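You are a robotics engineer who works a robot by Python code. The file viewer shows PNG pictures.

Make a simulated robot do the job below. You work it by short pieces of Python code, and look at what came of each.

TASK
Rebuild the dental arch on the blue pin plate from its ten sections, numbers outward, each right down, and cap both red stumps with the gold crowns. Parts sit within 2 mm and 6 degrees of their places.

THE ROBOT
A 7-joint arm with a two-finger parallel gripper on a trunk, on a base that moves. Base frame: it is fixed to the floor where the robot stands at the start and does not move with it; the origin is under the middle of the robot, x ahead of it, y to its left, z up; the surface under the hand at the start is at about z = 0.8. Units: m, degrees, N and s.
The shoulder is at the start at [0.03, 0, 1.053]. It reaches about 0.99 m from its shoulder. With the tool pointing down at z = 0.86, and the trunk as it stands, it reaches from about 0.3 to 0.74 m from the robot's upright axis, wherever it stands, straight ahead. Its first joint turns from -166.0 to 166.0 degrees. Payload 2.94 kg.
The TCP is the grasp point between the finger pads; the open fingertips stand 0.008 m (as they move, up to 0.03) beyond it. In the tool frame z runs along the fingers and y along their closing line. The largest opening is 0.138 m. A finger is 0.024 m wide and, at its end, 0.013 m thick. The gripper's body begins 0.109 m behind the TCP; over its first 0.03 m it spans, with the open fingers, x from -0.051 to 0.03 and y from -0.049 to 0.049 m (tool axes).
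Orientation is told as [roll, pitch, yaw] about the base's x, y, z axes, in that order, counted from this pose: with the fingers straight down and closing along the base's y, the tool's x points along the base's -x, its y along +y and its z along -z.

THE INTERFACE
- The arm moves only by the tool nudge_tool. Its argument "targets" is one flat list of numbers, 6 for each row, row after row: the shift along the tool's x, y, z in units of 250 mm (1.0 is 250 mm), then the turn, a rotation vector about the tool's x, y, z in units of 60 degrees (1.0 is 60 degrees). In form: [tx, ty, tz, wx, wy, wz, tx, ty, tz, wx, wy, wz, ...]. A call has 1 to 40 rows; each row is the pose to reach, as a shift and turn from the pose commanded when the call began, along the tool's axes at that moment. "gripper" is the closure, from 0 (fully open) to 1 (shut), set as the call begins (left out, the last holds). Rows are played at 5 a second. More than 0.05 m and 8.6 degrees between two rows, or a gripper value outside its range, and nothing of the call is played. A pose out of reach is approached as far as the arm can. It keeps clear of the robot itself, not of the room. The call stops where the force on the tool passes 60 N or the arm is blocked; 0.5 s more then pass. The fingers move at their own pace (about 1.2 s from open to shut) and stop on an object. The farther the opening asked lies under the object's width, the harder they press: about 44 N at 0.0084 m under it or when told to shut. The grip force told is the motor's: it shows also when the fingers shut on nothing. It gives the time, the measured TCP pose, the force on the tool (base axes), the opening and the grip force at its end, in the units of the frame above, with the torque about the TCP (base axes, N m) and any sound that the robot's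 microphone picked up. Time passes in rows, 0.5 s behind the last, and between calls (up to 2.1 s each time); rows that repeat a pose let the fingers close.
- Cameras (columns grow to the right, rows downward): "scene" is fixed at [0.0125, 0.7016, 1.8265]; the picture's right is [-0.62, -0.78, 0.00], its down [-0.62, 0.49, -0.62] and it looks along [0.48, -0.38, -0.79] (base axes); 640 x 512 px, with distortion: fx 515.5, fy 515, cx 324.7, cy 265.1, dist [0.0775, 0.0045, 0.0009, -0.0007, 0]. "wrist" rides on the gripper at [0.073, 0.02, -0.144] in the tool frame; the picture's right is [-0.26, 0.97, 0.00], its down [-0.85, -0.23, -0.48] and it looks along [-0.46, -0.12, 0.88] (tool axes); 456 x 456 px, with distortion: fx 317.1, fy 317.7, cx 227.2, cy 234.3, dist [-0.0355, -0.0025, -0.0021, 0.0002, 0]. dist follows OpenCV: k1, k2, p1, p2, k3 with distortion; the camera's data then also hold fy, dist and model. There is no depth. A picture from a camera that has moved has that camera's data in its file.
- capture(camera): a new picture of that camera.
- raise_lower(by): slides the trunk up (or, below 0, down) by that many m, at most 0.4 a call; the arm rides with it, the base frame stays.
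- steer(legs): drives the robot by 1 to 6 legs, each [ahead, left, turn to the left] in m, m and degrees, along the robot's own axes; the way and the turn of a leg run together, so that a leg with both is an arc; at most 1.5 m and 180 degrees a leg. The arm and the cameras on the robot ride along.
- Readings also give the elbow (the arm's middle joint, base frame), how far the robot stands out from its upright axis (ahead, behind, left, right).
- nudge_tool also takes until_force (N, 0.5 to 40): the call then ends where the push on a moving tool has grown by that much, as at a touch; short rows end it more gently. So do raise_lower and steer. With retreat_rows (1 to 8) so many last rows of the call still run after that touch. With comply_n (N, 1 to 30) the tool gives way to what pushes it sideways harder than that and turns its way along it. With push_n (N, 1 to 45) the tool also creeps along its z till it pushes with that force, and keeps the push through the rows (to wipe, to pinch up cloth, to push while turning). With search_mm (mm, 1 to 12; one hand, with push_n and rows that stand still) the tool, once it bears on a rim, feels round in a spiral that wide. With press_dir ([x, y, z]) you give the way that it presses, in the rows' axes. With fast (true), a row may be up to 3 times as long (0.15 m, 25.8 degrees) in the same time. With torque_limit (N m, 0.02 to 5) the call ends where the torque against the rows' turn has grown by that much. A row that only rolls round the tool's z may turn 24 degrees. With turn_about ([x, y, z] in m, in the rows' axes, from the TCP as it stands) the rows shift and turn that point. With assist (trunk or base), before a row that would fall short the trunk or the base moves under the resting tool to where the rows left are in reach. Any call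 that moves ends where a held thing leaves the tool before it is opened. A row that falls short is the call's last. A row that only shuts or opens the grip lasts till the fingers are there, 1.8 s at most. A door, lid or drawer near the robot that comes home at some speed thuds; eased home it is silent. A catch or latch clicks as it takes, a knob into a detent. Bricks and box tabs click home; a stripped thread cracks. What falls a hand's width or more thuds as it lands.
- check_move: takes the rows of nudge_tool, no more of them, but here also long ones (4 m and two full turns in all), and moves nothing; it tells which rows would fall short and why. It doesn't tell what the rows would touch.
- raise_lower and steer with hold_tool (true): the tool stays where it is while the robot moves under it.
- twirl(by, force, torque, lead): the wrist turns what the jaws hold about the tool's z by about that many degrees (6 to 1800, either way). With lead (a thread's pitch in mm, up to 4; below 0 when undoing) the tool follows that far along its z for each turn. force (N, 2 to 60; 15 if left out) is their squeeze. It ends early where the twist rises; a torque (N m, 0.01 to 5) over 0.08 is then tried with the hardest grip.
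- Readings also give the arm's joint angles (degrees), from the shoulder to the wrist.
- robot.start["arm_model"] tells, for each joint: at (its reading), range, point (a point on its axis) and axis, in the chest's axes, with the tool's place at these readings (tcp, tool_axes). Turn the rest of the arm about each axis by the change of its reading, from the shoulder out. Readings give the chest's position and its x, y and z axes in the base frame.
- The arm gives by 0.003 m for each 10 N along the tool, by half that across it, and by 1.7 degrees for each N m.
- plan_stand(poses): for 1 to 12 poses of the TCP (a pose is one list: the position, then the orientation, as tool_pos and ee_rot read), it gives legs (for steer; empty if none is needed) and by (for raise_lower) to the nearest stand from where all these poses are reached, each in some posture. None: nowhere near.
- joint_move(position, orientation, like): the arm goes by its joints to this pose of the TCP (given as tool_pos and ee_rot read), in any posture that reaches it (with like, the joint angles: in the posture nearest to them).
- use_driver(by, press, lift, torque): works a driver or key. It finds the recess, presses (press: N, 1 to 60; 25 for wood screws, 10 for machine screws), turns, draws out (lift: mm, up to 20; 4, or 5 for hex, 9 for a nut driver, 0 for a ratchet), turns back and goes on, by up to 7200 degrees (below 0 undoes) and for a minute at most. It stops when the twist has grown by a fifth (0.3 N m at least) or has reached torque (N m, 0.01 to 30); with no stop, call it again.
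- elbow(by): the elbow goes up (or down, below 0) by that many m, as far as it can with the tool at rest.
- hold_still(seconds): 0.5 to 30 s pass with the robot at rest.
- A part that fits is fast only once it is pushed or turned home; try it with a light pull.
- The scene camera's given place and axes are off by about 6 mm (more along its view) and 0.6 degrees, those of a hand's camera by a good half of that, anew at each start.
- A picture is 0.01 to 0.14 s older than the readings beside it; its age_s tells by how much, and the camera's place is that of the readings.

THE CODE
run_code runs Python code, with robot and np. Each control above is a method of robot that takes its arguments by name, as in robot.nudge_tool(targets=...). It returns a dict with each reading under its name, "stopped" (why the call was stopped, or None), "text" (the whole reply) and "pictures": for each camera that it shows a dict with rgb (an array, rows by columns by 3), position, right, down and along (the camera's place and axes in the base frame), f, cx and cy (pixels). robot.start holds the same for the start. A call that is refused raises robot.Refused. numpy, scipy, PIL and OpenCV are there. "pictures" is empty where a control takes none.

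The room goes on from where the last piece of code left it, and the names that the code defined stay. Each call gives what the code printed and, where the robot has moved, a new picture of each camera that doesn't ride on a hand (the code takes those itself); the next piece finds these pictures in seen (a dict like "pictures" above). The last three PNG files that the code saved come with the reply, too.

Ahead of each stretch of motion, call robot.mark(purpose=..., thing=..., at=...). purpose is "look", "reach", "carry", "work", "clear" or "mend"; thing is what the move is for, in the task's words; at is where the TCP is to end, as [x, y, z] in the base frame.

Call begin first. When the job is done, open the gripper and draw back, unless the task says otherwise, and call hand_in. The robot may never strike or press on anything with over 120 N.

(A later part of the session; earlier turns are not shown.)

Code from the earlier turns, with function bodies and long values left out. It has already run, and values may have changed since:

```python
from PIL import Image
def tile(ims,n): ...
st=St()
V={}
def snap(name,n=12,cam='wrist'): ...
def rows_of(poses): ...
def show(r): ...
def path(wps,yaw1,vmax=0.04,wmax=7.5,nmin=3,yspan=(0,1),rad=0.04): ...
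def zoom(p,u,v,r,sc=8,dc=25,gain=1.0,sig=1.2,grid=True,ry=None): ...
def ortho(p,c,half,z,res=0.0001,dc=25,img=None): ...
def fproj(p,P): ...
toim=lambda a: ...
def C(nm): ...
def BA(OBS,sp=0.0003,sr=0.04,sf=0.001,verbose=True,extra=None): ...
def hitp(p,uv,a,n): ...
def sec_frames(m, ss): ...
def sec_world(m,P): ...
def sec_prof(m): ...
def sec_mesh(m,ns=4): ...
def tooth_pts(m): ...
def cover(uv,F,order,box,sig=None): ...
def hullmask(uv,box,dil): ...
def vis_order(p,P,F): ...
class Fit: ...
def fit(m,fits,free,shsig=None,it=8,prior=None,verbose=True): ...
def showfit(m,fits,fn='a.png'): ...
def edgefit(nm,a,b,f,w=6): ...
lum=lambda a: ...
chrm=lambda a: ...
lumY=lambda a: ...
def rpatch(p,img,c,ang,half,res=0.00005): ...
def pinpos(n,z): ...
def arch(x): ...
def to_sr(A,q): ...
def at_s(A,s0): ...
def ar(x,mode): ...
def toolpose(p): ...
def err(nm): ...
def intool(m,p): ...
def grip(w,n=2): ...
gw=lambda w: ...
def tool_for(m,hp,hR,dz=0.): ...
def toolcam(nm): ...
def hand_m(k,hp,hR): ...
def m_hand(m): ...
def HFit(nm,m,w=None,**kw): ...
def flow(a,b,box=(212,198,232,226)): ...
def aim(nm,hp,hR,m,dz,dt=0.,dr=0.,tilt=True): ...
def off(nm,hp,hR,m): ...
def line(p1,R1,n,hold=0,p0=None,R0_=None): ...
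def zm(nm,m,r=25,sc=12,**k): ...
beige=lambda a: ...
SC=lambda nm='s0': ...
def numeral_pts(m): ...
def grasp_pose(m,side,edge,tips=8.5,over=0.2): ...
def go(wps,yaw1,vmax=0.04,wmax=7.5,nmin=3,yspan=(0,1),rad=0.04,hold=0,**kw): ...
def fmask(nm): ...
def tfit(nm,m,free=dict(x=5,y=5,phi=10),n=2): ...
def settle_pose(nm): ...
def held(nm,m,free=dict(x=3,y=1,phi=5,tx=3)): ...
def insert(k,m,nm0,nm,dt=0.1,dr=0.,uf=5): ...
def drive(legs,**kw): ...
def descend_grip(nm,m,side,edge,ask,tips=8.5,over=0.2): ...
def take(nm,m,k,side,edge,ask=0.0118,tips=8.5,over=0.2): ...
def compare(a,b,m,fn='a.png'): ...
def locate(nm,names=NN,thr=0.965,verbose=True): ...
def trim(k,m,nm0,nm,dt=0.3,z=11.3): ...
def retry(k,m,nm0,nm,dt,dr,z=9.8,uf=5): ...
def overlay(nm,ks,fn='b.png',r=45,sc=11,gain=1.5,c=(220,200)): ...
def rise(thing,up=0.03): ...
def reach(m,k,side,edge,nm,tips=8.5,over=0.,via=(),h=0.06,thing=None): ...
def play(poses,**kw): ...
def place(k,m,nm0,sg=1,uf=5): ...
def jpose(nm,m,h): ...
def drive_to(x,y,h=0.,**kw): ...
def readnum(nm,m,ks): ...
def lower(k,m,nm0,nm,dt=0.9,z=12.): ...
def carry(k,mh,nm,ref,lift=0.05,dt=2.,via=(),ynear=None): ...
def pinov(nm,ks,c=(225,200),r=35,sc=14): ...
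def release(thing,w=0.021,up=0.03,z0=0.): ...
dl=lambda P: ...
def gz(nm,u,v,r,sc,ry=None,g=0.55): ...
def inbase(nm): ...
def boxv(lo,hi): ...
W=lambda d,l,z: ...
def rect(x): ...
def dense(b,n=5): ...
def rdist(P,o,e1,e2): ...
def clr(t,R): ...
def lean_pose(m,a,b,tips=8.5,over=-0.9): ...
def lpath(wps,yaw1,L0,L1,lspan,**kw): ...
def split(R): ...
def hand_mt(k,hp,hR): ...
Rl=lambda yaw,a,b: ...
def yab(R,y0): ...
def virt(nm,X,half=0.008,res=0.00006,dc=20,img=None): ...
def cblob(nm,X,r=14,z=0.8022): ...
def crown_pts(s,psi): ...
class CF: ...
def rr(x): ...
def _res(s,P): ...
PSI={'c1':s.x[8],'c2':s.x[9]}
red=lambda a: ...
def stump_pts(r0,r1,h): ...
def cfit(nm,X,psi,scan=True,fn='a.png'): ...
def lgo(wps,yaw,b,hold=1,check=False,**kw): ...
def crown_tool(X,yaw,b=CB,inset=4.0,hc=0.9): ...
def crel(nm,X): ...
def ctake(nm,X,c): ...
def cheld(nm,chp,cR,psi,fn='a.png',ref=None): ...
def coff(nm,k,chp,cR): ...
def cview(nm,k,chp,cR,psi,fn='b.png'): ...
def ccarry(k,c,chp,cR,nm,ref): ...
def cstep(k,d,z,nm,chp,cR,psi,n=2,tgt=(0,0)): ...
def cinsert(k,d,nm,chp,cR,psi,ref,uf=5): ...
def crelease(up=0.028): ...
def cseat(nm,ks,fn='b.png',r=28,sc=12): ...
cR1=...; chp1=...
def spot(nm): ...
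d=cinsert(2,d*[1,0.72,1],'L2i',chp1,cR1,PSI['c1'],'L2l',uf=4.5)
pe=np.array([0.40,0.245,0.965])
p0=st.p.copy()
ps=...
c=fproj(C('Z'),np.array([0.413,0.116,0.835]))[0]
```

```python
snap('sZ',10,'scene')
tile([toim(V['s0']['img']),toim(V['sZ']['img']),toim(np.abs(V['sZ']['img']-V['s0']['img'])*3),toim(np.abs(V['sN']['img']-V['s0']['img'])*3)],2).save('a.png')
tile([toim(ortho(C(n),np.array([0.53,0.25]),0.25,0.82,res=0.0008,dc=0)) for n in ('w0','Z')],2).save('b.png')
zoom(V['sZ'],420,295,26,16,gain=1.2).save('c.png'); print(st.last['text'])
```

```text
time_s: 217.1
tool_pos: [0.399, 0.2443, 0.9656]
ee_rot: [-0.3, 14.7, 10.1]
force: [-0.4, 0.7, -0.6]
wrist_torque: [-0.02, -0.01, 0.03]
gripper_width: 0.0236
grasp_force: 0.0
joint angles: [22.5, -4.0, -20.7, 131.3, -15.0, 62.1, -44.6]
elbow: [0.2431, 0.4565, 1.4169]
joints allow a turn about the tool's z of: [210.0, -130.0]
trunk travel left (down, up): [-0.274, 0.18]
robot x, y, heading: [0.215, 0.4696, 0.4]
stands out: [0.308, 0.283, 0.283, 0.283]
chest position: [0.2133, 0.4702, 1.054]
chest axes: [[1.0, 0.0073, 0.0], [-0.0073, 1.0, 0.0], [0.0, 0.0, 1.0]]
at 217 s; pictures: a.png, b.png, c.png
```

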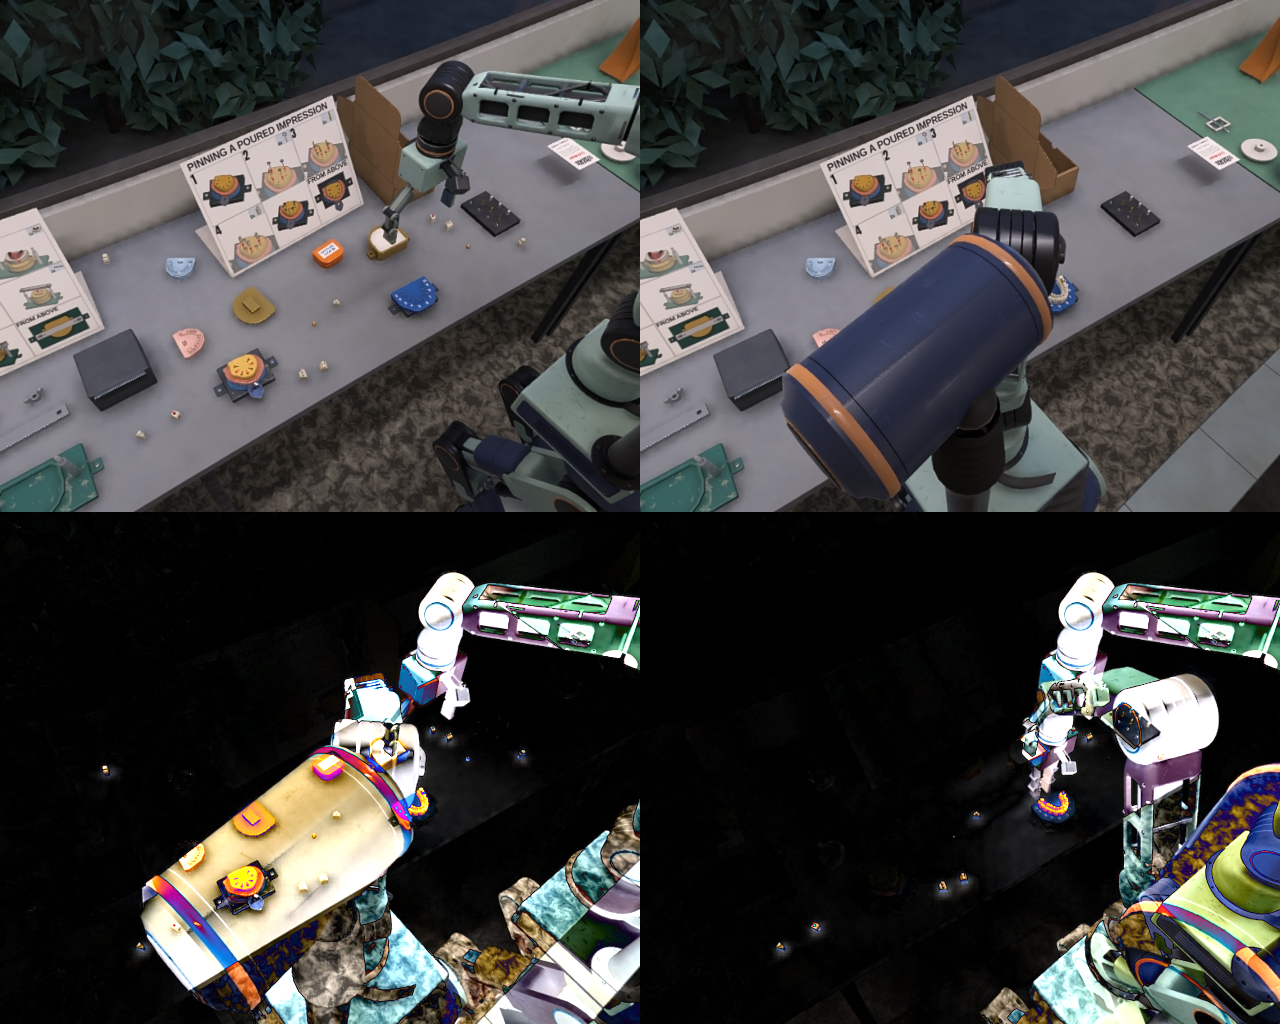

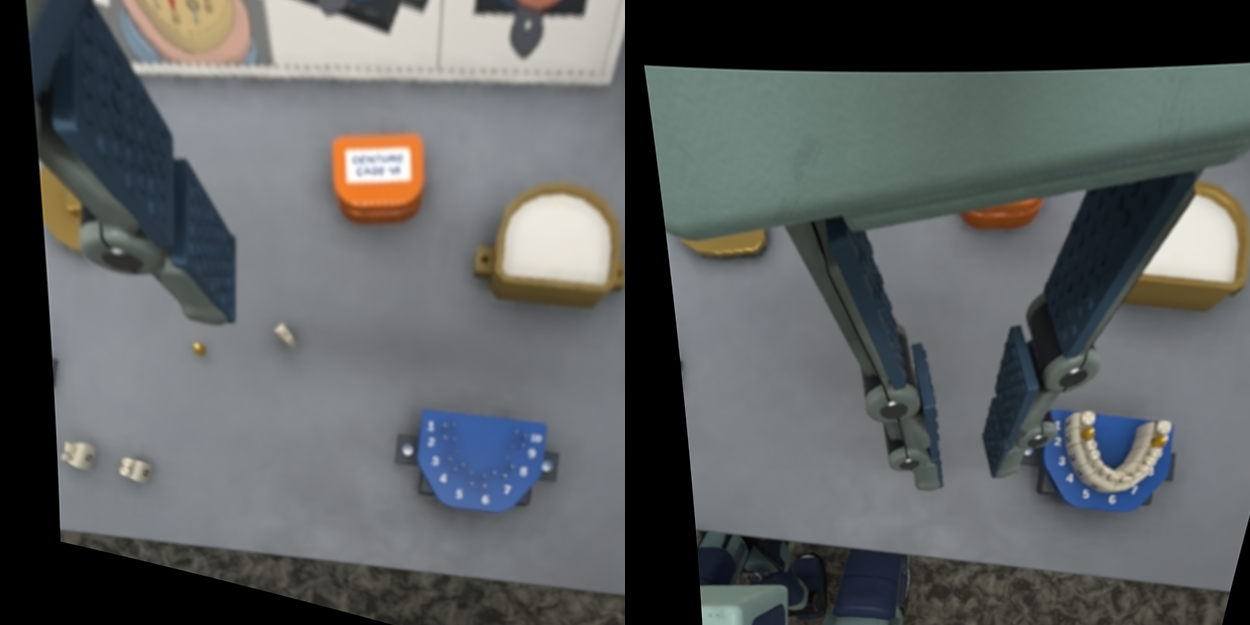

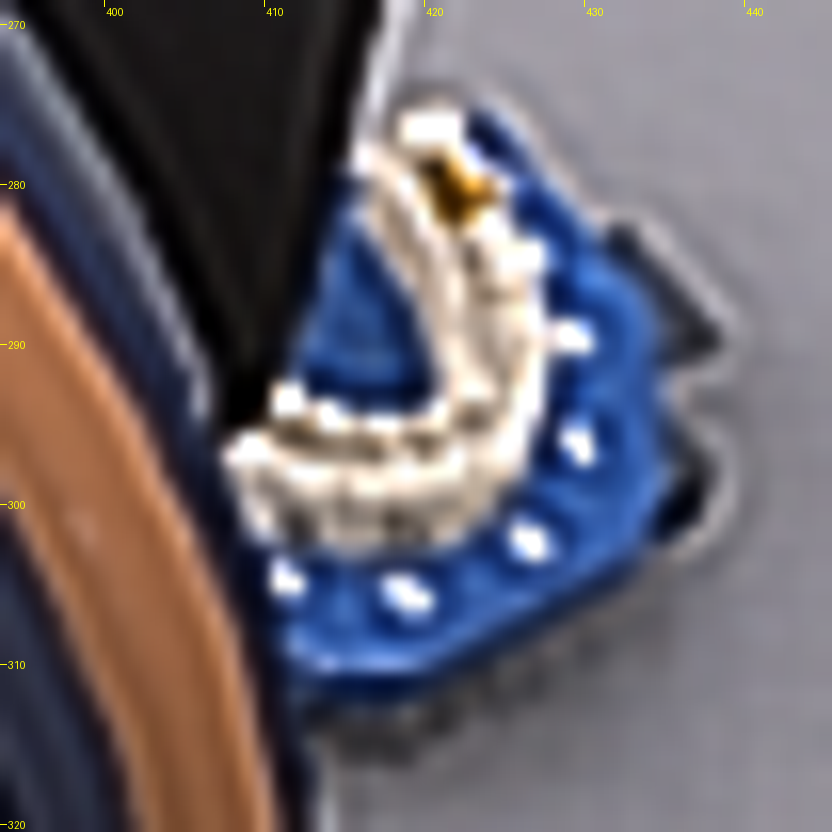

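Request:
hand_in()

```text
Handed in.
```

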